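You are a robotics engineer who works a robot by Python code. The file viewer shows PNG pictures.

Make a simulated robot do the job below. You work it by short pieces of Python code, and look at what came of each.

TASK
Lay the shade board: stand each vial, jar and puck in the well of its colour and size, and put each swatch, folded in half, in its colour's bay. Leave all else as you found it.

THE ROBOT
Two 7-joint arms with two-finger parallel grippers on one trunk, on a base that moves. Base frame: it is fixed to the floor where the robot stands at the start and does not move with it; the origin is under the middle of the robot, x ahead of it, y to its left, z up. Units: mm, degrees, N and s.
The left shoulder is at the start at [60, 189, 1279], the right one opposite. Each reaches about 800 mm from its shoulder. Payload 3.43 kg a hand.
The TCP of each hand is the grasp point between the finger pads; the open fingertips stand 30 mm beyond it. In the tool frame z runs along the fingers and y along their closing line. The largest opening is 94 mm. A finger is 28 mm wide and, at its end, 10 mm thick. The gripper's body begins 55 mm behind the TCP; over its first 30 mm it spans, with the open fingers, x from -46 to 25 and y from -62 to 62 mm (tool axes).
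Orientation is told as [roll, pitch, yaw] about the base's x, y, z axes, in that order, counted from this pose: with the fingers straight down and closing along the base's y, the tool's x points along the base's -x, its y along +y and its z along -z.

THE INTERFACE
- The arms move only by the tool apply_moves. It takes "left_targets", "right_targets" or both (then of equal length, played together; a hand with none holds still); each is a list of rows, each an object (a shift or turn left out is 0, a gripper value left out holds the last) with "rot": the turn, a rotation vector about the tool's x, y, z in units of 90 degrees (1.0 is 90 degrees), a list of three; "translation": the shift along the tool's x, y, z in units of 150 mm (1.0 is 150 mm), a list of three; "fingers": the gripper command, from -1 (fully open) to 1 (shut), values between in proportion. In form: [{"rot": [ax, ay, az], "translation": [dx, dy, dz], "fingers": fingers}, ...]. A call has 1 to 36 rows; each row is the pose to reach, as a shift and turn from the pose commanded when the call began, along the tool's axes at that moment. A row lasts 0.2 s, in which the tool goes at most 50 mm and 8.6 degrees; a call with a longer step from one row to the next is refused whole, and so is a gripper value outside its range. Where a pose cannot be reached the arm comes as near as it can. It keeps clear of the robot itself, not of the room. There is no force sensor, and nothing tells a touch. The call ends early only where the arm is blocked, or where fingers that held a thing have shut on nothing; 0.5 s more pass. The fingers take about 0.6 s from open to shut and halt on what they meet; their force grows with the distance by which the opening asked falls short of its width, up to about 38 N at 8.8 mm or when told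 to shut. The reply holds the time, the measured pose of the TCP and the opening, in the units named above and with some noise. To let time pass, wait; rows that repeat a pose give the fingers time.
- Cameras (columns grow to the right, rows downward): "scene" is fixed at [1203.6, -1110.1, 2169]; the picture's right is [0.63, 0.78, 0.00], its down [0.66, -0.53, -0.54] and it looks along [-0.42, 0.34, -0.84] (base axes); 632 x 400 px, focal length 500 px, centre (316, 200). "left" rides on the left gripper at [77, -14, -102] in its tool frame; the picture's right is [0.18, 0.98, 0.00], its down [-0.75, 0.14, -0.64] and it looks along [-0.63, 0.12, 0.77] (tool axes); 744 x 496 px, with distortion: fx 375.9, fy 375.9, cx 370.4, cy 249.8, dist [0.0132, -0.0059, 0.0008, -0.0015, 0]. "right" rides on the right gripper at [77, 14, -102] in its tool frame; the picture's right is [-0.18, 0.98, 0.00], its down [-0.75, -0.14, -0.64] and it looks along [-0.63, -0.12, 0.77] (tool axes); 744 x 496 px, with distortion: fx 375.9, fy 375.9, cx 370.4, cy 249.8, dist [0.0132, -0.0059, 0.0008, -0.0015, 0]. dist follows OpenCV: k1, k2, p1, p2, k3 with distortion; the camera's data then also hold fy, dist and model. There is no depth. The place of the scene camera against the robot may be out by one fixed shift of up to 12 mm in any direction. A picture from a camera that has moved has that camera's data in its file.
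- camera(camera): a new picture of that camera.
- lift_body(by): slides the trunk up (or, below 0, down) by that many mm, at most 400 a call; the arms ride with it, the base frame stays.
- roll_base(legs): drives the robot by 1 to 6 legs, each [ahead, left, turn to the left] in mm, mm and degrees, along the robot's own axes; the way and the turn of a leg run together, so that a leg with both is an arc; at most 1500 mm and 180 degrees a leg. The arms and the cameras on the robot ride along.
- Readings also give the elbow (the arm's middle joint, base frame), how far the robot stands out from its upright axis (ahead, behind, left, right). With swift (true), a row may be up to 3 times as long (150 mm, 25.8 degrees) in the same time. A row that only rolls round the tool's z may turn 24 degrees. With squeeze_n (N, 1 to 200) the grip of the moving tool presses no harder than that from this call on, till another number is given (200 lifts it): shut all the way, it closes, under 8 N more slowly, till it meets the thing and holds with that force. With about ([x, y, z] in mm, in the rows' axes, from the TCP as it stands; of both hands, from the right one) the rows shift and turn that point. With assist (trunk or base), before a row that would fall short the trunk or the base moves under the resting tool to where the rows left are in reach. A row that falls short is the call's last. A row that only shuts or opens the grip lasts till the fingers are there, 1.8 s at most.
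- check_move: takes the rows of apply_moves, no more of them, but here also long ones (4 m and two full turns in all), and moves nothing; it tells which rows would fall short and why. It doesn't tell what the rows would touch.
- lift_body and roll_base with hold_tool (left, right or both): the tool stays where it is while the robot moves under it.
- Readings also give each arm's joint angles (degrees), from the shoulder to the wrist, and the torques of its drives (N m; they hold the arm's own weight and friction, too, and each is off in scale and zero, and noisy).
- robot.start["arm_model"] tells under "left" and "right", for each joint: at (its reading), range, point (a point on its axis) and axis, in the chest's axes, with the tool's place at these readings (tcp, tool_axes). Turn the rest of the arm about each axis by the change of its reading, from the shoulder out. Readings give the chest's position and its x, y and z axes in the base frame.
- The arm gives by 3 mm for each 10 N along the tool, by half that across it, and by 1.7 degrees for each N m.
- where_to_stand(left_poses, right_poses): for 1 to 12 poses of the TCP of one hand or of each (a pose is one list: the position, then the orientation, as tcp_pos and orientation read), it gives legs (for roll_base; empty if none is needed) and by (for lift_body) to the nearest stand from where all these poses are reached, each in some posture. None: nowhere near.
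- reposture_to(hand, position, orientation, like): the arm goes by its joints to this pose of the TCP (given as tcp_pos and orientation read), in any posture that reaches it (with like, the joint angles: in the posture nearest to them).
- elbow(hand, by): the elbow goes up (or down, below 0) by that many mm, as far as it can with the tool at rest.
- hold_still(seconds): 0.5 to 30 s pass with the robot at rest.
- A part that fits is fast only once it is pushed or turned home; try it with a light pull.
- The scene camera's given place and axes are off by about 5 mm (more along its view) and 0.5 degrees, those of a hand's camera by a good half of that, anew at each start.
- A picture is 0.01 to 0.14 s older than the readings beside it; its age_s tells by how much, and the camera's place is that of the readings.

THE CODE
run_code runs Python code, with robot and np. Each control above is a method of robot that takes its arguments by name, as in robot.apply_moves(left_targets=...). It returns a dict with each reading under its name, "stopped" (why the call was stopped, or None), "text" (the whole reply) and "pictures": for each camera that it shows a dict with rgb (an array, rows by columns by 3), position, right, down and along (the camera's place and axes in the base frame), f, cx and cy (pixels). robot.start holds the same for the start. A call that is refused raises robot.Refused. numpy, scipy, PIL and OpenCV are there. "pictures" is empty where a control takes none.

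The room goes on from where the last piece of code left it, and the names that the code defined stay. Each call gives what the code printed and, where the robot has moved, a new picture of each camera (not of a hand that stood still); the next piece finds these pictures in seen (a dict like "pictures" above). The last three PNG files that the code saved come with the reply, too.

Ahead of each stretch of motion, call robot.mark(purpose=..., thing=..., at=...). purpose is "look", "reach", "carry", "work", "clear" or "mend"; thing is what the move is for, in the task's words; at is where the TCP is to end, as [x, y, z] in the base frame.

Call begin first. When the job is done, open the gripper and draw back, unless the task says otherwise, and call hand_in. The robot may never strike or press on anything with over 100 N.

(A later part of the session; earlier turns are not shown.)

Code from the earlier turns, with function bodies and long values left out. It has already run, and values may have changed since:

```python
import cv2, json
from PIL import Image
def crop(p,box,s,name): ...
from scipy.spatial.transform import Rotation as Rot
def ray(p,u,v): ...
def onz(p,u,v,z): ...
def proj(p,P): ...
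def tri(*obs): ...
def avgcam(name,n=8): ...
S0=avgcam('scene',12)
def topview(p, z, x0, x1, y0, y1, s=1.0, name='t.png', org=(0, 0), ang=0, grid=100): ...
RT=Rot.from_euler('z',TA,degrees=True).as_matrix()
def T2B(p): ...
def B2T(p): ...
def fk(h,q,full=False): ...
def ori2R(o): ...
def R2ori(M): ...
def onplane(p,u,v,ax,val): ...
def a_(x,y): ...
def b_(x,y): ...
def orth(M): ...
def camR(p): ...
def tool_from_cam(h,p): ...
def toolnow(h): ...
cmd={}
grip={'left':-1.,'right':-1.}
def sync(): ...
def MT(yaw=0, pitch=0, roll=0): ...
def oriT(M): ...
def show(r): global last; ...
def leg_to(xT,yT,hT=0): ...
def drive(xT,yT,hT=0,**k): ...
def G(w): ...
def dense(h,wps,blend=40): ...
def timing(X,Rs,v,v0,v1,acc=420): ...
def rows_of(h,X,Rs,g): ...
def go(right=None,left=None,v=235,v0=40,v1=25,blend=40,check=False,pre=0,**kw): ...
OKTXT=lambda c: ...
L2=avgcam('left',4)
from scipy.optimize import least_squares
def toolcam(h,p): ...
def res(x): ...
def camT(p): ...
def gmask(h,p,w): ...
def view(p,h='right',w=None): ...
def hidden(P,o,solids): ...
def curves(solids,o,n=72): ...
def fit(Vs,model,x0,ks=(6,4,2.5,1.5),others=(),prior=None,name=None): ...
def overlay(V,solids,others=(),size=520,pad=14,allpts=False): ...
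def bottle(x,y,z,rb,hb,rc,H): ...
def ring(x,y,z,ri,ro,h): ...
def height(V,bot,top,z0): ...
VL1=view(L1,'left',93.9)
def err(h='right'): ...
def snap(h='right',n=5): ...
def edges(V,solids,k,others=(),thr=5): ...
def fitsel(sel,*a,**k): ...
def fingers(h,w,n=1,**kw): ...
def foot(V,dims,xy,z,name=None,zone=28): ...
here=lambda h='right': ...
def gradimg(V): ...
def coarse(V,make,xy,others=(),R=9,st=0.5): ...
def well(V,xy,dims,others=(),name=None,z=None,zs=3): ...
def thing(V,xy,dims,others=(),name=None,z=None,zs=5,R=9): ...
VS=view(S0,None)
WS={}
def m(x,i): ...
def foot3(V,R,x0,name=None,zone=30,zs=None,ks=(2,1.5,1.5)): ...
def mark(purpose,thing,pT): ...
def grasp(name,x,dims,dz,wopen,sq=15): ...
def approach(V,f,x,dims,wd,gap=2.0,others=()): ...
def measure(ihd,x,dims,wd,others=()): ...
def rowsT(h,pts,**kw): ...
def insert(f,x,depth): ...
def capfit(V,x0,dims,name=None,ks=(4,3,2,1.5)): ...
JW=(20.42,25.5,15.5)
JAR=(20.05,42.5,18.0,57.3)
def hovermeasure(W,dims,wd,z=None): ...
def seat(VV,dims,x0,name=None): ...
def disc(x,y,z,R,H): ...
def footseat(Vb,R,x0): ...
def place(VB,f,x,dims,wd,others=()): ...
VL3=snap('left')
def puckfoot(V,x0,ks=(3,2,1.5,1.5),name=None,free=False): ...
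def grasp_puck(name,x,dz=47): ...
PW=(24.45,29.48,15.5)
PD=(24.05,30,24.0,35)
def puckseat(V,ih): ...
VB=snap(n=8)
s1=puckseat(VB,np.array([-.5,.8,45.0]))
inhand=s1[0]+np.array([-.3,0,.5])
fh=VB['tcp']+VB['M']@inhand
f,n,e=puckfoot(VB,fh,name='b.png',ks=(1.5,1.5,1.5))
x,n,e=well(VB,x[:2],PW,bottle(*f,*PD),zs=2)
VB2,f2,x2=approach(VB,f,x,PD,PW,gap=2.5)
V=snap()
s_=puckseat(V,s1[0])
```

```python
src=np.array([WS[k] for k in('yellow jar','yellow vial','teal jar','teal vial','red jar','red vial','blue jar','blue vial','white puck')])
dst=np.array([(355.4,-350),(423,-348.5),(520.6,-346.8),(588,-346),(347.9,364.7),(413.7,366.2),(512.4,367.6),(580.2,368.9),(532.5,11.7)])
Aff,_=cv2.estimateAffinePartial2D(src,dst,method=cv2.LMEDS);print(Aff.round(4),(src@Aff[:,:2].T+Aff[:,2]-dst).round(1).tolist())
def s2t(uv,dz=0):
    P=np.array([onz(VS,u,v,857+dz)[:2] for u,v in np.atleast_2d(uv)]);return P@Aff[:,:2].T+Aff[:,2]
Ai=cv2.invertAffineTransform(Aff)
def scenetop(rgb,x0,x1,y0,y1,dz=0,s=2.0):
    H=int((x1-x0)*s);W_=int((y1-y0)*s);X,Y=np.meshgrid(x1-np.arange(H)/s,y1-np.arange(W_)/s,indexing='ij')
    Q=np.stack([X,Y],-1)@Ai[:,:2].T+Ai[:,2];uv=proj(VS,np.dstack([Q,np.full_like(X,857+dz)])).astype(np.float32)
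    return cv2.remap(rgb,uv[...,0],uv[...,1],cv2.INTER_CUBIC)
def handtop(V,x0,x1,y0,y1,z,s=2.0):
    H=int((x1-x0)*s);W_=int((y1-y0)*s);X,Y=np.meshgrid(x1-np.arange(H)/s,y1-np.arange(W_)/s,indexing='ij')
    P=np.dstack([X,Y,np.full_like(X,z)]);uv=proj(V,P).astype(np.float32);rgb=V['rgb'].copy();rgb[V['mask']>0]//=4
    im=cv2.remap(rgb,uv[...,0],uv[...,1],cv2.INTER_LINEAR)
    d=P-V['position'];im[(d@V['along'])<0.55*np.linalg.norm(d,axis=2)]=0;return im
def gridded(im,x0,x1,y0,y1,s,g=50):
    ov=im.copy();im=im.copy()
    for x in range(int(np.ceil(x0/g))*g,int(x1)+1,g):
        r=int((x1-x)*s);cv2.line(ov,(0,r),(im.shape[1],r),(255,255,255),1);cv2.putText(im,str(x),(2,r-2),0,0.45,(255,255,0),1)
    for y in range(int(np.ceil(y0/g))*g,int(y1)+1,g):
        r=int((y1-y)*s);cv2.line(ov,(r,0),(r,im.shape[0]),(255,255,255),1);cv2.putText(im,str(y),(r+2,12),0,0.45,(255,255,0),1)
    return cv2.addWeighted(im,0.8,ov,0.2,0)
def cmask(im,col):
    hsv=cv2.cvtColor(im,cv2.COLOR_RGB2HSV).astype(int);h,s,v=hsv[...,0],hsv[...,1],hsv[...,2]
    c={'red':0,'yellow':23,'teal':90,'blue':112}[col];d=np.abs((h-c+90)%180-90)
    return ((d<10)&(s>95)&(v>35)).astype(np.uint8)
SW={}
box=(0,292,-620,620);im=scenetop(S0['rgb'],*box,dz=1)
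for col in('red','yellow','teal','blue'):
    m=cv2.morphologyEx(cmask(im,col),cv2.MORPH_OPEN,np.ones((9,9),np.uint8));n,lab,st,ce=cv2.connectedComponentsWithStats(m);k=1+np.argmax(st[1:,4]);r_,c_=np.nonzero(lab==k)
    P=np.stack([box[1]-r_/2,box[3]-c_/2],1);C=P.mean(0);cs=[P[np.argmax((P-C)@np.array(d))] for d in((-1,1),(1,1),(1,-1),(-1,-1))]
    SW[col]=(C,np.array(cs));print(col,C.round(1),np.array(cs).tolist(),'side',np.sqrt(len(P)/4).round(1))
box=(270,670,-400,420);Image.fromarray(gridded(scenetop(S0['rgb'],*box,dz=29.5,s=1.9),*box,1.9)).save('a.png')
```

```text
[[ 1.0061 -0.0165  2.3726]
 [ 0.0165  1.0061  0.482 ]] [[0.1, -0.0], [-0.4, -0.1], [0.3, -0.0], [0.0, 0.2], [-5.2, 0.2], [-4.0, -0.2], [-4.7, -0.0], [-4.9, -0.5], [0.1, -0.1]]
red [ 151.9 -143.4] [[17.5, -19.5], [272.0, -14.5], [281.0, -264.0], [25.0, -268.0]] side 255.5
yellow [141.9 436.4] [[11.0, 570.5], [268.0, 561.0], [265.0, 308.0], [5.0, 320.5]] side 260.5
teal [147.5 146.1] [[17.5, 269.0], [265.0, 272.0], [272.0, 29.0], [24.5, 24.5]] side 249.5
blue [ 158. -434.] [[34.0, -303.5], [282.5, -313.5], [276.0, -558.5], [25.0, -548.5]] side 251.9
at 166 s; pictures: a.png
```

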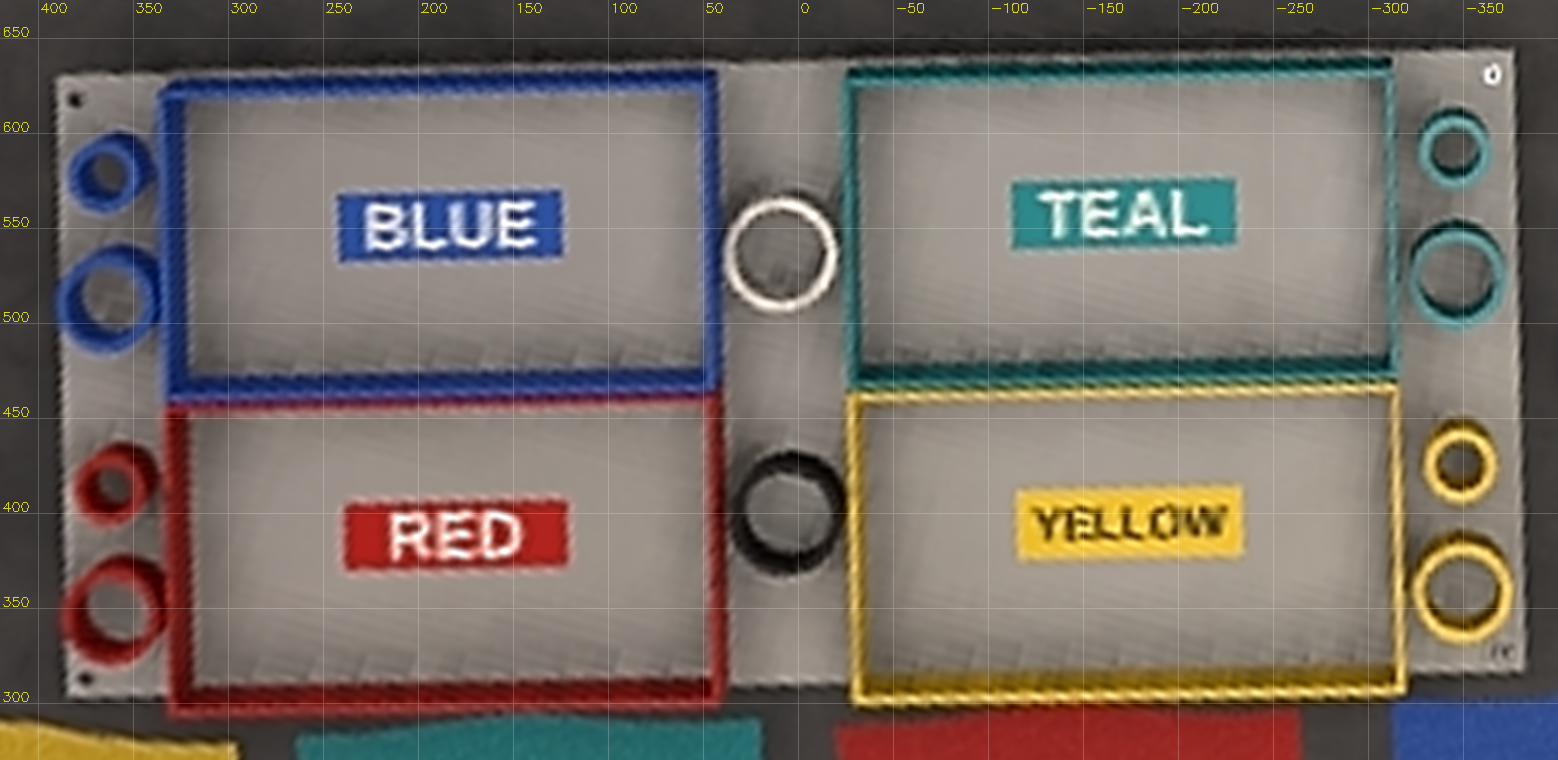

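```python
Aff=np.linalg.lstsq(np.c_[src,np.ones(len(src))],dst,rcond=None)[0].T;Ai=cv2.invertAffineTransform(Aff);print(Aff.round(4),np.abs(src@Aff[:,:2].T+Aff[:,2]-dst).max())
box=(0,292,-620,620);im=scenetop(S0['rgb'],*box,dz=1)
for col in('red','yellow','teal','blue'):
    m=cv2.morphologyEx(cmask(im,col),cv2.MORPH_OPEN,np.ones((9,9),np.uint8));n,lab,st,ce=cv2.connectedComponentsWithStats(m);k=1+np.argmax(st[1:,4]);r_,c_=np.nonzero(lab==k)
    P=np.stack([box[1]-r_/2,box[3]-c_/2],1);C=P.mean(0);cs=[P[np.argmax((P-C)@np.array(d))] for d in((-1,1),(1,1),(1,-1),(-1,-1))]
    SW[col]=(C,np.array(cs));print(col,C.round(1),np.array(cs).tolist())
mark('clear','white puck',here());r=fingers('right',62)
sync()
p=here();mark('reach','red swatch',[152,-250,990])
off=np.array([210,10,0])
r=go(right=[((p[0],p[1],975),),(np.array([152,-250,990])+off,MT(90),60)],left=[((350,200,1060),MT(-25)),(np.array([148,-35,990])+off,MT(-90),60)],blend=35)
r=drive(-165,-142.7,0)
HL=snap('left');HR=snap('right')
box=(-20,320,-320,40);Image.fromarray(np.hstack([gridded(handtop(V_,*box,851),*box,2) for V_ in(HL,HR)])).save('a.png')
```

```text
[[ 1.0035 -0.0098  5.6768]
 [ 0.0172  1.0063  0.2021]] 2.0186135077111658
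red [ 153.8 -143.7] [[20.5, -20.0], [274.5, -14.5], [281.5, -264.5], [26.5, -268.5]]
yellow [147.7 436.3] [[18.0, 570.5], [275.5, 560.5], [270.0, 308.5], [10.0, 320.5]]
teal [151.4 146. ] [[23.0, 269.0], [269.5, 271.5], [275.0, 29.5], [27.5, 24.5]]
blue [ 158.  -434.2] [[35.5, -303.5], [283.5, -314.5], [275.0, -558.5], [25.5, -549.5]]
t 167.1 stopped: None
  left [ 247.1  431.  1108.9] [ 0.1  0.2 39.8] w 93.9 q [69.2, 27.3, 16.5, 99.1, -0.3, 37.1, -29.3]
  right [533.7  11.3 904.9] [ 0.1  0.  90. ] w 62.3 q [-37.6, 81.1, 10.3, 40.3, 0.1, 48.3, -52.3]
  base [  45.  -132.7] 0.1 chest z 1278.8
t 172.1 stopped: None
  left [357.9 -26.6 991.6] [  0.1   0.2 -89.8] w 61.2 q [-18.4, 23.2, 39.3, 115.3, -5.1, 2.2, -66.5]
  right [ 362.5 -239.3  989.3] [-0.4  0.2 90.3] w 59.7 q [-18.0, 20.8, 43.8, 111.6, -5.9, 3.4, -66.2]
  base [  45.1 -132.8] 0.1 chest z 1277.1
t 174.4 stopped: None
  left [146.5 -36.5 991.8] [  0.    0.2 -89.8] w 61.2 q [-18.3, 23.1, 39.3, 115.3, -5.2, 2.2, -66.5]
  right [ 151.7 -249.9  989.6] [-0.2  0.1 90.3] w 59.7 q [-17.8, 21.7, 42.3, 112.5, -3.1, 3.2, -69.3]
  base [-166.7 -145.6] 0.3 chest z 1277.3
at 174 s; pictures: scene, right, left, a.png
```

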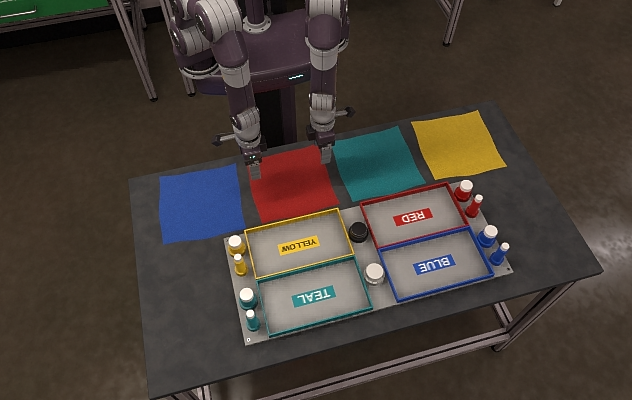

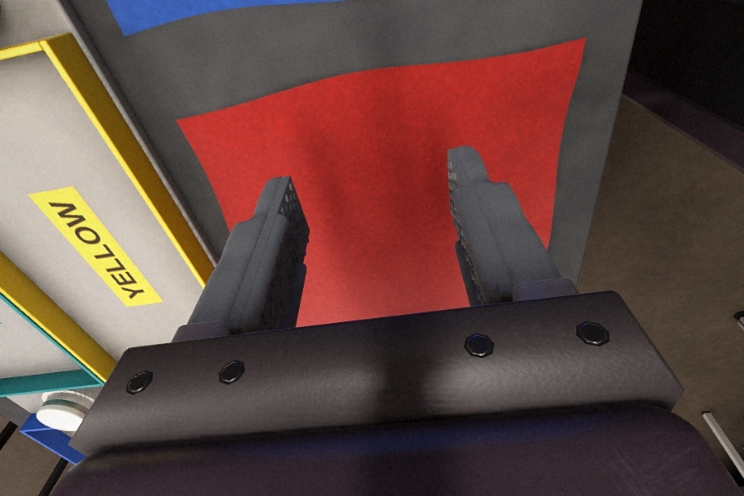

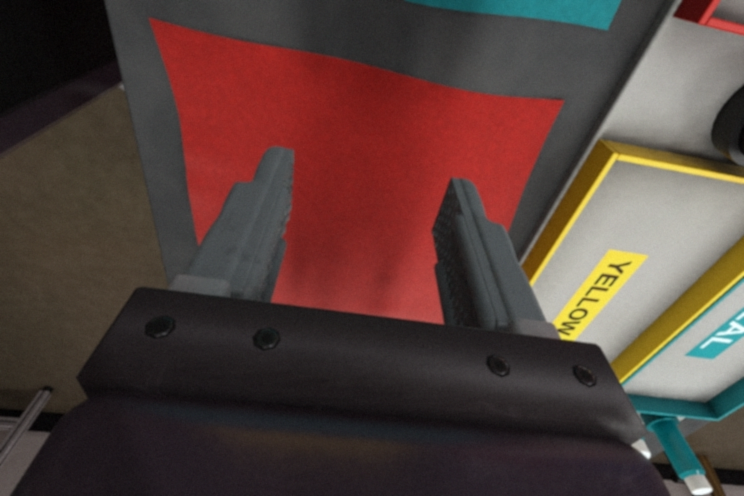

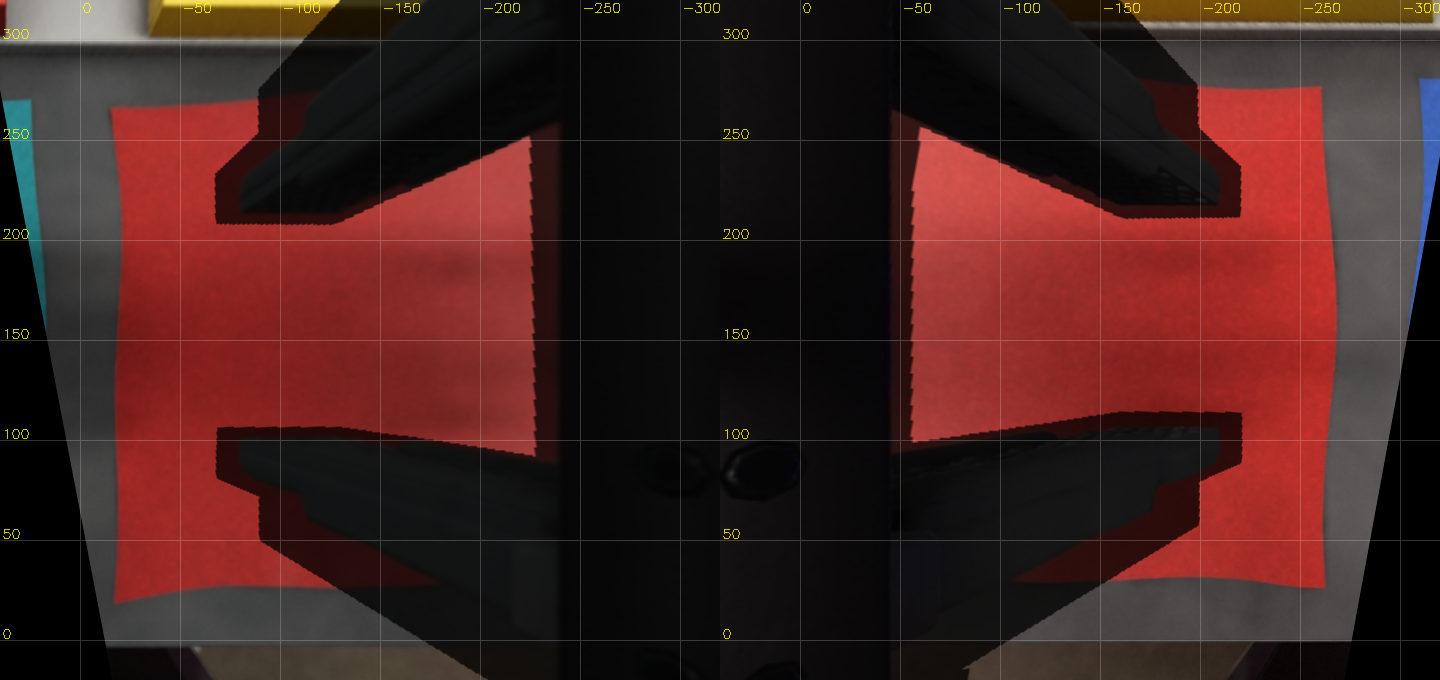

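```python
im=np.vstack([cv2.resize(q['rgb'][130:250,220:520],None,fx=5,fy=5,interpolation=cv2.INTER_CUBIC) for q in(L2,HL)]);Image.fromarray(np.clip(im*1.5,0,255).astype(np.uint8)).save('a.png')
def edgegeo(V,col,side,z=851):
    """side=+1: left edge (greater y). Returns near corner, far corner, middle of the edge."""
    t=V['tcp'];box=(t[0]-170,t[0]+145,t[1]-70,t[1]+70);im=handtop(V,*box,z)
    m=cv2.morphologyEx(cmask(im,col),cv2.MORPH_OPEN,np.ones((3,3),np.uint8));n,lab,st,ce=cv2.connectedComponentsWithStats(m);k=1+np.argmax(st[1:,4]);r_,c_=np.nonzero(lab==k)
    P=np.stack([box[1]-r_/2,box[3]-c_/2],1);a=P[np.argmax(P@np.array([-1,side]))];b=P[np.argmax(P@np.array([1,side]))]
    xm=(a[0]+b[0])/2;ym=side*np.max(side*P[np.abs(P[:,0]-xm)<3,1])
    return a.round(1),b.round(1),np.array([xm,ym]).round(1)
gl=edgegeo(HL,'red',1);gr=edgegeo(HR,'red',-1);print(gl,gr)
print('left cam, board heights:')
for k,xy,d in(('red jar',(348,365),JAR),('blue jar',(512,368),JAR)):
    print(thing(VL3,xy,d,z=859.4,name='b.png',others=ring(*xy,875,*JW)))
for xy in((395,10.5),(531.6,10.5)):
    print(well(VL1,xy,PW,zs=10))
```

```text
(array([ 19.2, -16.9]), array([266.2, -15.4]), array([142.7, -17.4])) (array([  26.8, -262.6]), array([ 277.3, -260.1]), array([ 152. , -268.1]))
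left cam, board heights:
(array([348.20046514, 360.62532707, 852.33782909]), 162, 0.12)
(array([525.94873828, 359.41737592, 838.74957219]), 110, 0.3)
(array([396.88038635,   9.98167204, 869.15386906]), 213, 0.1)
(array([535.45481024,   9.959845  , 870.06764329]), 220, 0.34)
at 174 s; pictures: a.png, b.png
```

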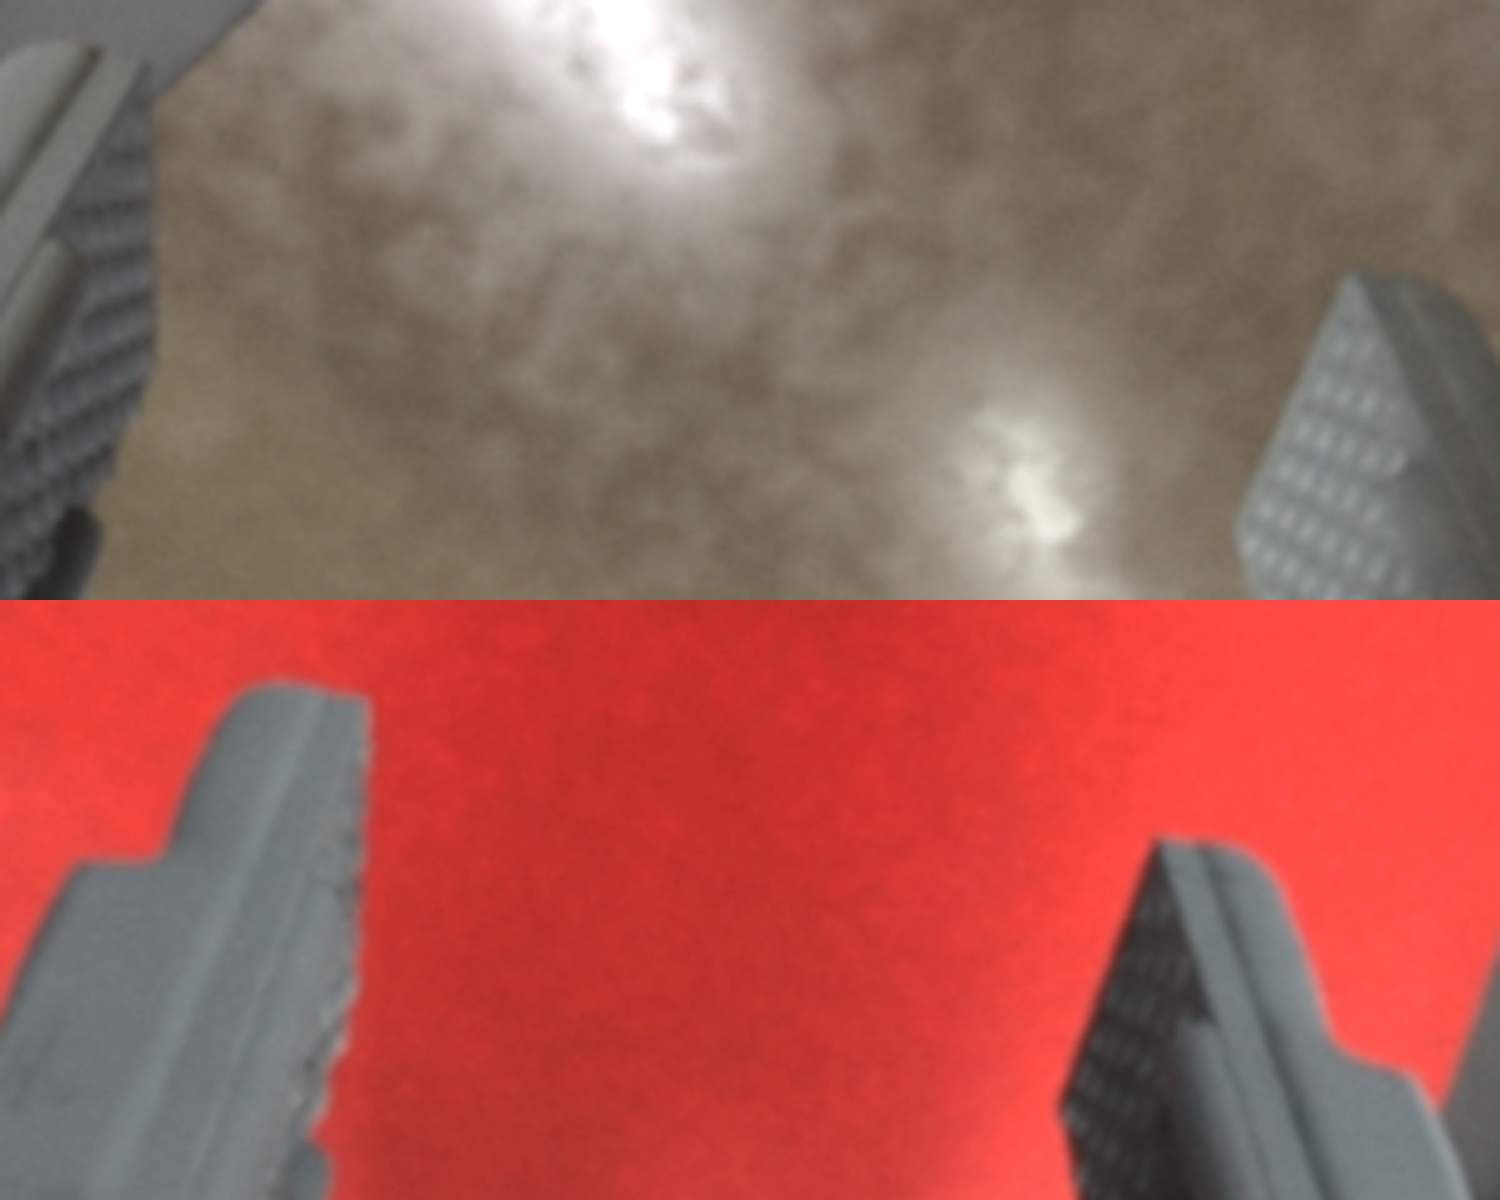

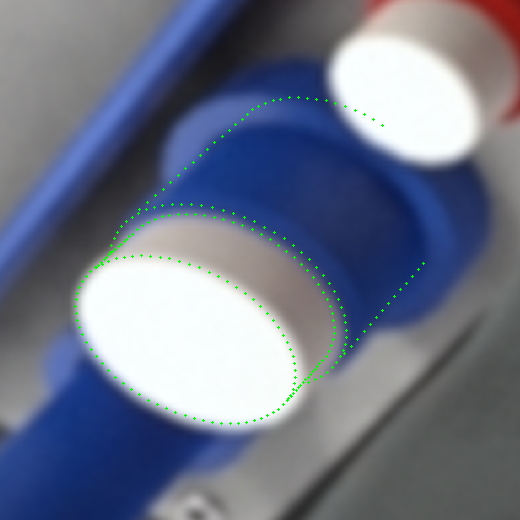

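```python
TC=toolcam('left',L2)
def U(x,y): return (220+x/5-.5,130+y/5-.5)
def res(x):
    e=[]
    for w,s,uv in[(61.2,-1,U(372,700-600)),(61.2,1,U(1157,838-600)),(93.9,-1,U(147,62)),(93.9,1,U(1352,272))]: e+=list(proj(TC,[x[0],x[1]+s*w/2,x[2]])-uv)
    for w,s,uv in[(61.2,1,U(1060,1110-600)),(93.9,-1,U(157,375)),(93.9,1,U(1237,532))]: e+=list(proj(TC,[x[3],x[1]+s*w/2,x[2]])-uv)
    return e
s=least_squares(res,[14,0,30,-14]);print(s.x.round(2),np.round(s.fun,1))
# table height for each camera from the table's depth (edge to board) and the swatch's length
for z in(843,846,849,852):
    a=edgegeo(HL,'red',1,z);b=edgegeo(HR,'red',-1,z);print(z,a,np.linalg.norm(a[0]-a[1]).round(1),b,np.linalg.norm(b[0]-b[1]).round(1))
# points seen by both hands: the far end of the yellow label, the yellow bay
crop(HL,(540,130,700,350),5,'a.png');crop(HR,(10,20,200,320),4,'b.png')
```

```text
[ 11.36  -0.47  30.1  -15.89] [ 0.2  0.4  0.1 -0.2  0.3  0.2  0.4 -0.3 -0.3 -0.2 -0.4 -0.8 -0.2  0.8]
843 (array([ 15.2, -18.9]), array([270.7, -17.4]), array([142.9, -19.4])) 255.5 (array([  23.3, -260.6]), array([ 282.3, -257.1]), array([ 152.8, -266.1])) 259.0
846 (array([ 17.2, -17.9]), array([269.2, -16.9]), array([143.2, -18.4])) 252.0 (array([  24.3, -261.1]), array([ 279.8, -259.1]), array([ 152. , -267.1])) 255.5
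849 (array([ 18.2, -17.4]), array([267.7, -16.4]), array([142.9, -17.9])) 249.5 (array([  25.3, -261.6]), array([ 278.3, -259.6]), array([ 151.8, -267.6])) 253.0
852 (array([ 19.2, -16.9]), array([266.2, -15.9]), array([142.7, -17.4])) 247.0 (array([  26.8, -262.6]), array([ 276.8, -260.1]), array([ 151.8, -268.6])) 250.0
at 174 s; pictures: a.png, b.png
```

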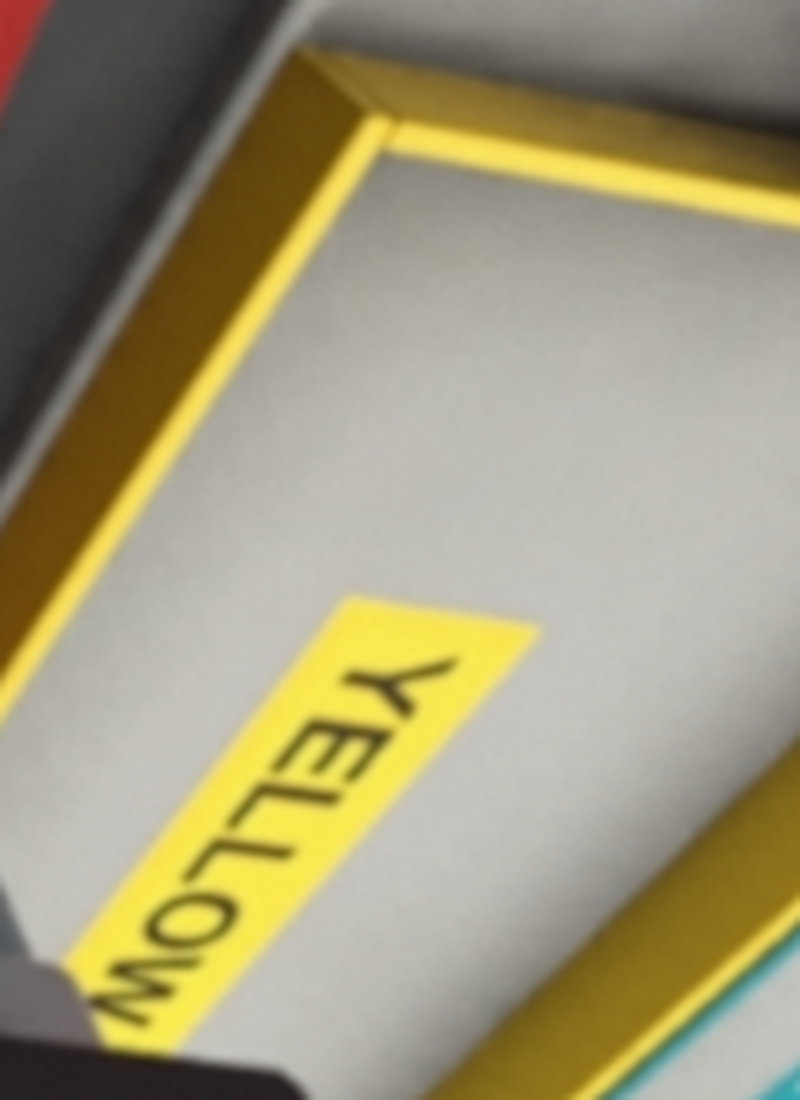

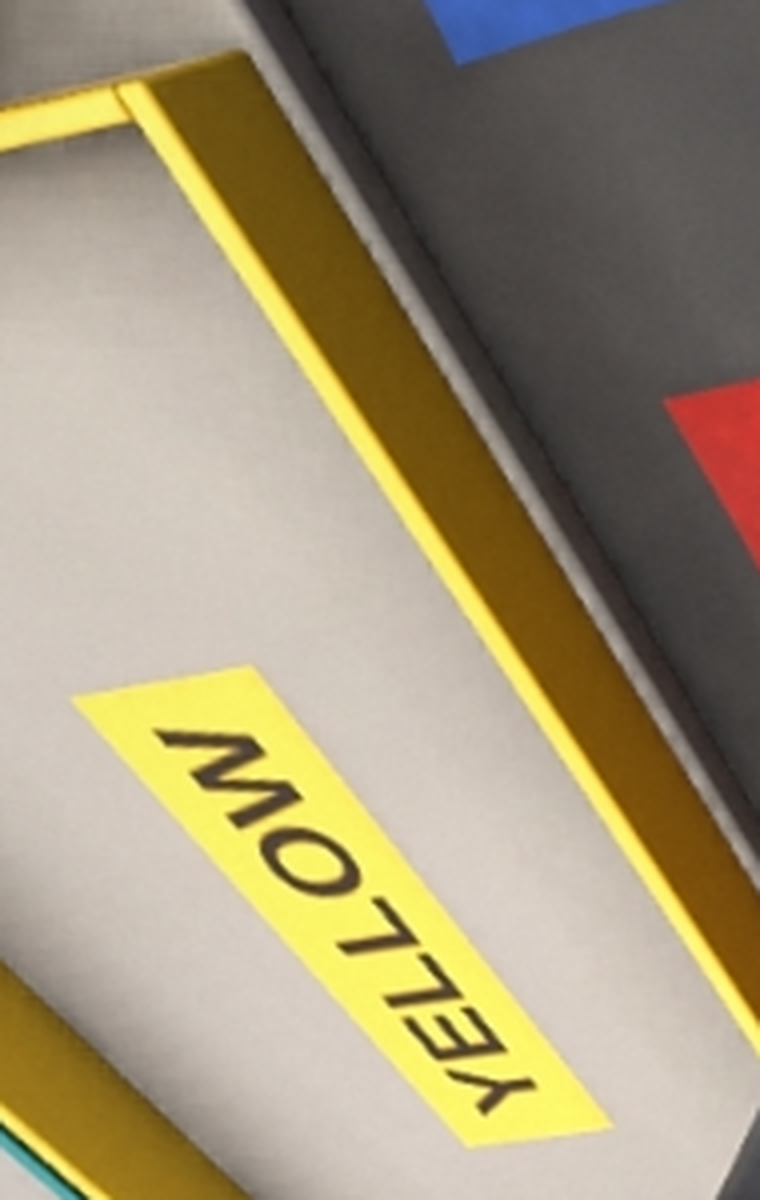

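```python
FO={'left':np.array([-2.3,-0.5,0]),'right':np.array([0,0.7,0])};ZC={'left':874.6,'right':876.5}
def pinch_targets(HL,HR,col,inset=18.5):
    gl=edgegeo(HL,col,1,846);gr=edgegeo(HR,col,-1,851);print(gl,gr)
    a,b=gl[2].copy(),gr[2].copy();d=(b-a)/np.linalg.norm(b-a);ang=np.degrees(np.arctan2(d[0],-d[1]))
    return np.r_[a+inset*d,0],np.r_[b-inset*d,0],ang
a,b,ang=pinch_targets(HL,HR,'red');a[0]+=1;print(a,b,ang)
ML,MR=MT(-90+ang),MT(90+ang)
tl=a-(RT.T@ML)@FO['left'];tr=b-(RT.T@MR)@FO['right'];tl[2]=ZC['left']-1.5;tr[2]=ZC['right']-1.5
mark('reach','red swatch',tr)
r=go(left=[(tl+[0,0,40],ML,60),(tl,)],right=[(tr+[0,0,40],MR,60),(tr,)],blend=25,v=150,v1=15)
print(err('left'),err('right'),r['left_joint torques'],r['right_joint torques'])
```

```text
(array([ 17.2, -17.9]), array([269.2, -16.9]), array([143.2, -18.4])) (array([  26.8, -262.6]), array([ 277.3, -260.1]), array([ 152. , -268.1]))
[144.85157787 -36.88852201   0.        ] [ 151.34842213 -249.61147799    0.        ] 2.018399166793105
t 176.1 stopped: stopped in row 6 (left hand): the arm was blocked; the commanded pose is now the measured one
  left [145.1 -33.3 881.6] [ -0.2  -0.1 -88.2] w 57.0 q [-17.6, 39.4, 51.3, 95.8, -1.2, -6.4, -69.5]
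  right [ 151.6 -248.8  881.5] [-0.1  0.2 92.2] w 59.7 q [-18.1, 41.5, 47.9, 97.0, 2.5, -6.6, -76.5]
  base [-166.6 -145.6] 0.3 chest z 1273.6
t: 176.1
left_tcp_pos: [484.2, -500.4, 881.6]
left_orientation: [-0.2, -0.1, -111.4]
left_gripper_width: 57.0
left_joint angles: [-17.6, 39.4, 51.3, 95.8, -1.2, -6.4, -69.5]
left_joint torques: [-1.23, -12.77, -6.54, -0.96, 0.15, -0.28, -0.16]
left_elbow: [481.0, -496.8, 1360.1]
right_tcp_pos: [405.3, -701.0, 881.5]
right_orientation: [-0.1, 0.2, 69.0]
right_gripper_width: 59.7
right_joint angles: [-18.1, 41.5, 47.9, 97.0, 2.5, -6.6, -76.5]
right_joint torques: [0.53, -12.43, -5.79, -0.15, -0.01, -0.1, 0.04]
right_elbow: [400.0, -699.0, 1360.1]
left joints allow a turn about the tool's z of: [260.0, -240.0]
right joints allow a turn about the tool's z of: [360.0, -90.0]
trunk travel left (down, up): [-846.0, 144.0]
robot x, y, heading: [153.5, -480.8, -22.9]
stands out: [390.0, 260.0, 270.0, 270.0]
chest position: [156.8, -479.7, 1273.6]
chest axes: [[0.92, -0.3919, -0.0015], [0.3919, 0.92, 0.0], [0.0014, -0.0006, 1.0]]
stopped in row 6 (left hand): the arm was blocked; the commanded pose is now the measured one
[0. 0. 0.] [0. 0. 0.] [-1.23, -12.77, -6.54, -0.96, 0.15, -0.28, -0.16] [0.53, -12.43, -5.79, -0.15, -0.01, -0.1, 0.04]
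at 176 s; pictures: scene, right, left
```

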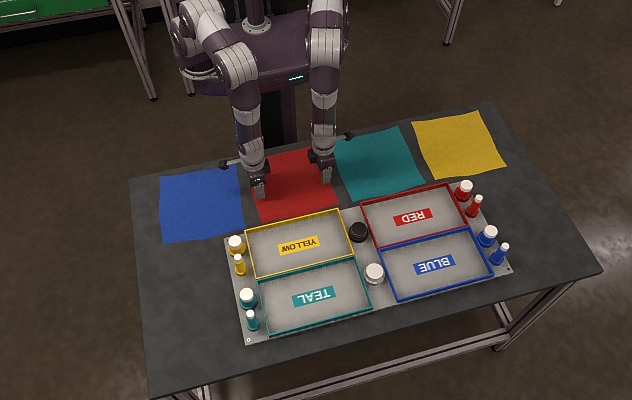

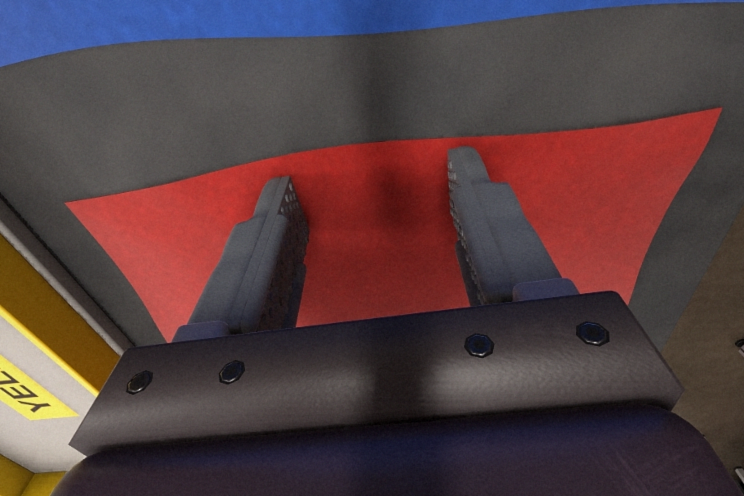

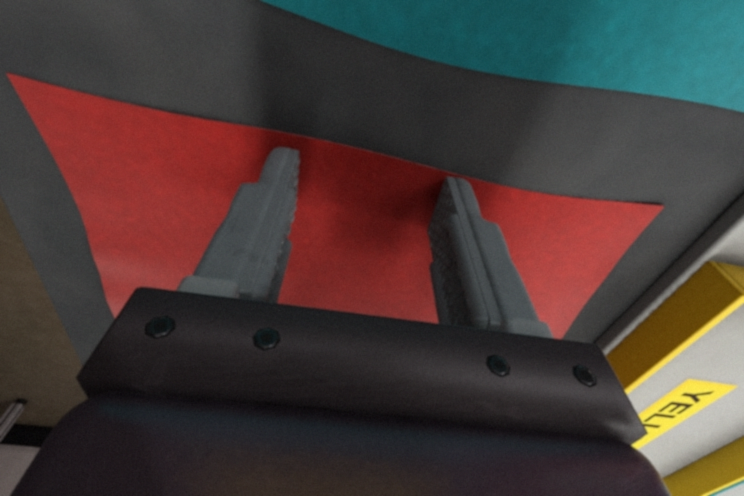

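```python
HL2=snap('left');HR2=snap('right')
for z in(843,846,849,852,855):
    print(z,'L',edgegeo(HL,'red',1,z)[:2],edgegeo(HL2,'red',1,z)[:2]);print('    R',edgegeo(HR,'red',-1,z)[:2],edgegeo(HR2,'red',-1,z)[:2])
print(HL2['tcp'],HR2['tcp'])
im=np.vstack([cv2.resize(q['rgb'][110:270,220:520],None,fx=5,fy=5,interpolation=cv2.INTER_CUBIC) for q in(HL2,HR2)]);Image.fromarray(np.clip(im*1.5,0,255).astype(np.uint8)).save('a.png')
```

```text
843 L (array([ 15.2, -18.9]), array([270.7, -17.4])) (array([117.6, -20.4]), array([171.6, -22.9]))
    R (array([  23.3, -260.6]), array([ 282.3, -257.1])) (array([  20.3, -260.3]), array([ 284.3, -257.8]))
846 L (array([ 17.2, -17.9]), array([269.2, -16.9])) (array([118.1, -19.4]), array([170.6, -21.4]))
    R (array([  24.3, -261.1]), array([ 279.8, -259.1])) (array([ 113.8, -263.3]), array([ 281.3, -259.3]))
849 L (array([ 18.2, -17.4]), array([267.7, -16.4])) (array([118.1, -17.9]), array([169.6, -19.9]))
    R (array([  25.3, -261.6]), array([ 278.3, -259.6])) (array([ 115.3, -264.8]), array([ 278.3, -260.3]))
852 L (array([ 19.2, -16.9]), array([266.2, -15.9])) (array([118.6, -16.4]), array([168.6, -18.9]))
    R (array([  26.8, -262.6]), array([ 276.8, -260.1])) (array([ 116.3, -266.3]), array([ 275.3, -261.8]))
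855 L (array([ 21.2, -15.9]), array([264.2, -14.9])) (array([118.6, -15.4]), array([167.6, -17.4]))
    R (array([  28.8, -263.6]), array([ 274.8, -261.1])) (array([  30.3, -265.8]), array([ 271.8, -263.8]))
[145.09112855 -33.90114109 880.89859878] [ 151.27654951 -249.25618736  880.9367563 ]
at 176 s; pictures: a.png
```

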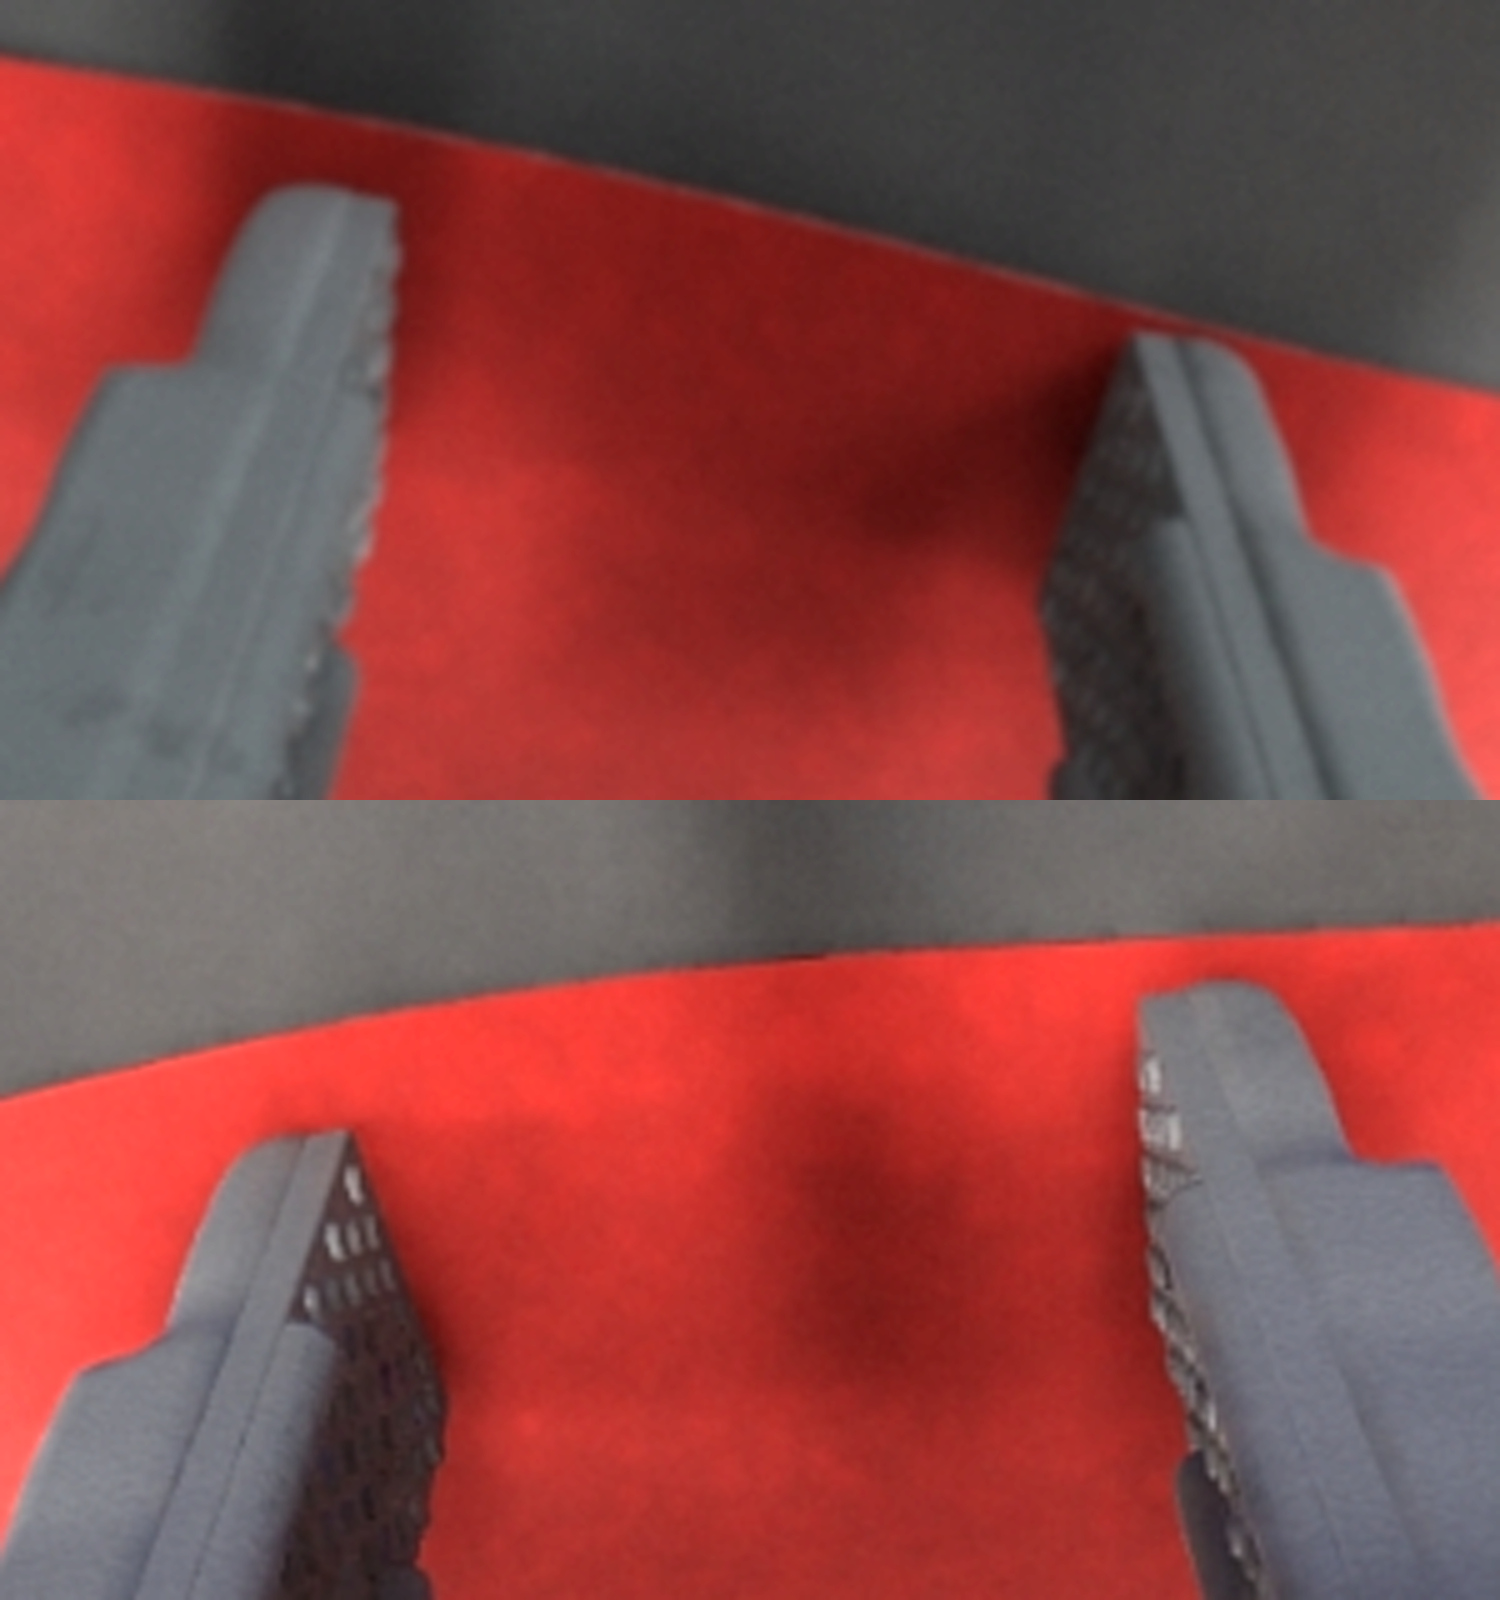

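```python
def edgegeo(V,col,side,z=851):
    t=V['tcp'];box=(t[0]-170,min(t[0]+160,296),t[1]-70,t[1]+70);im=handtop(V,*box,z,s=3)
    m=cv2.morphologyEx(cmask(im,col),cv2.MORPH_OPEN,np.ones((2,2),np.uint8));n,lab,st,ce=cv2.connectedComponentsWithStats(m);r_,c_=np.nonzero(np.isin(lab,1+np.nonzero(st[1:,4]>2500)[0]))
    P=np.stack([box[1]-r_/3,box[3]-c_/3],1);a=P[np.argmax(P@np.array([-1,side]))];b=P[np.argmax(P@np.array([1,side]))]
    xm=(a[0]+b[0])/2;ym=side*np.max(side*P[np.abs(P[:,0]-xm)<3,1])
    return a.round(1),b.round(1),np.array([xm,ym]).round(1)
for z in(843,846,849,852):
    L=[edgegeo(V_,'red',s_,z) for V_,s_ in((HL,1),(HL2,1),(HR,-1),(HR2,-1))]
    print(z,[round(float(np.linalg.norm(l[0]-l[1])),1) for l in L],[l[2].tolist() for l in L])
```

```text
843 [256.0, 260.0, 259.4, 265.0] [[142.7, -19.6], [142.7, -21.2], [152.0, -266.6], [151.8, -266.6]]
846 [252.7, 254.4, 256.3, 259.0] [[142.7, -18.9], [142.5, -19.9], [151.8, -267.6], [151.8, -267.9]]
849 [249.7, 248.3, 252.4, 253.4] [[142.2, -18.3], [141.8, -18.6], [151.5, -268.3], [151.0, -268.9]]
852 [246.4, 242.4, 249.7, 247.7] [[142.5, -17.3], [141.5, -17.2], [151.8, -268.9], [150.8, -270.3]]
at 176 s; pictures: none, as the robot has not moved
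```

```python
grip['left']=G(57);grip['right']=G(60)
def rows2(pl,pr,Ml=None,Mr=None,gl=None,gr=None,**kw):
    args={}
    for h,pts,Ms,g in(('left',pl,Ml,gl),('right',pr,Mr,gr)):
        X=[T2B(p) for p in pts];Ms=[cmd[h][1]]*len(X) if Ms is None else Ms;g=[grip[h]]*len(X) if g is None else [G(w) for w in g]
        args[h+'_targets']=rows_of(h,X,[Rot.from_matrix(M) for M in Ms],g);args[h]=(X[-1],Ms[-1],g[-1])
    ends={h:args.pop(h) for h in('left','right')}
    c=robot.check_move(**args)
    if 'every row is in reach' not in c['text']: print(c['text']);raise SystemError('unreachable')
    r=robot.apply_moves(**args,**kw)
    for h,(x_,M,g) in ends.items(): cmd[h]=(x_,M);grip[h]=g
    show(r)
    if r['stopped']: sync()
    print('  err',err('left').round(1),err('right').round(1),r['left_joint torques'],r['right_joint torques']);return r
pl,pr=here('left'),here('right')
r=rows2([pl-[0,0,d] for d in(2,3.5)],[pr-[0,0,d] for d in(2.5,4.5)])
```

```text
t 176.7 stopped: None
  left [145.  -33.4 881.4] [ -0.3  -0.  -88.2] w 57.4 q [-17.5, 39.7, 51.2, 95.5, -1.1, -6.2, -69.7]
  right [ 151.6 -248.7  881.2] [-0.1  0.3 92.2] w 59.7 q [-18.2, 41.9, 47.7, 96.7, 3.1, -6.3, -77.0]
  base [-166.6 -145.7] 0.3 chest z 1274.1
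  err [-0.1 -0.1  3.2] [0.  0.1 4.2] [-0.91, -10.74, -6.17, -1.87, 0.06, -0.4, -0.16] [0.11, -8.57, -4.42, -0.93, 0.08, -0.06, 0.0]
at 177 s; pictures: scene
```

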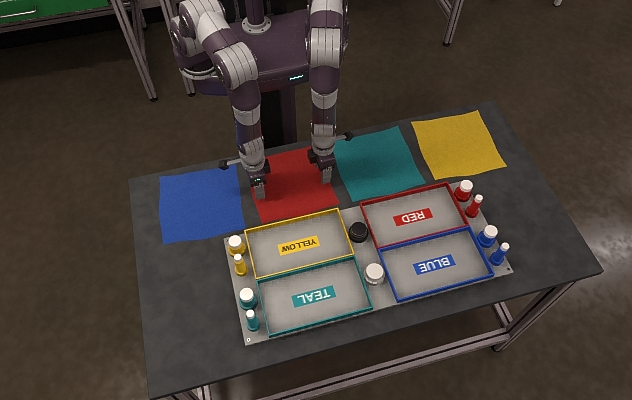

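```python
mark('work','red swatch',here())
r=fingers(['left','right'],0,squeeze_n=200);print(err('left'),err('right'))
HL3=snap('left');HR3=snap('right');S_=avgcam('scene',4);crop(S_,(220,120,360,240),8,'a.png')
```

```text
t 181.9 stopped: None
  left [146.4 -34.  881. ] [ -0.1   0.1 -88.3] w 2.3 q [-17.7, 39.7, 51.1, 95.5, 1.2, -6.2, -71.8]
  right [ 152.  -248.4  881.2] [-0.1  0.4 91.9] w 1.9 q [-18.2, 41.9, 47.6, 96.8, 3.5, -6.3, -77.2]
  base [-166.6 -145.7] 0.3 chest z 1273.7
[ 1.59201069 -0.47732704  3.26676368] [0.47905842 0.29013655 4.28853756]
at 182 s; pictures: scene, right, left, a.png
```

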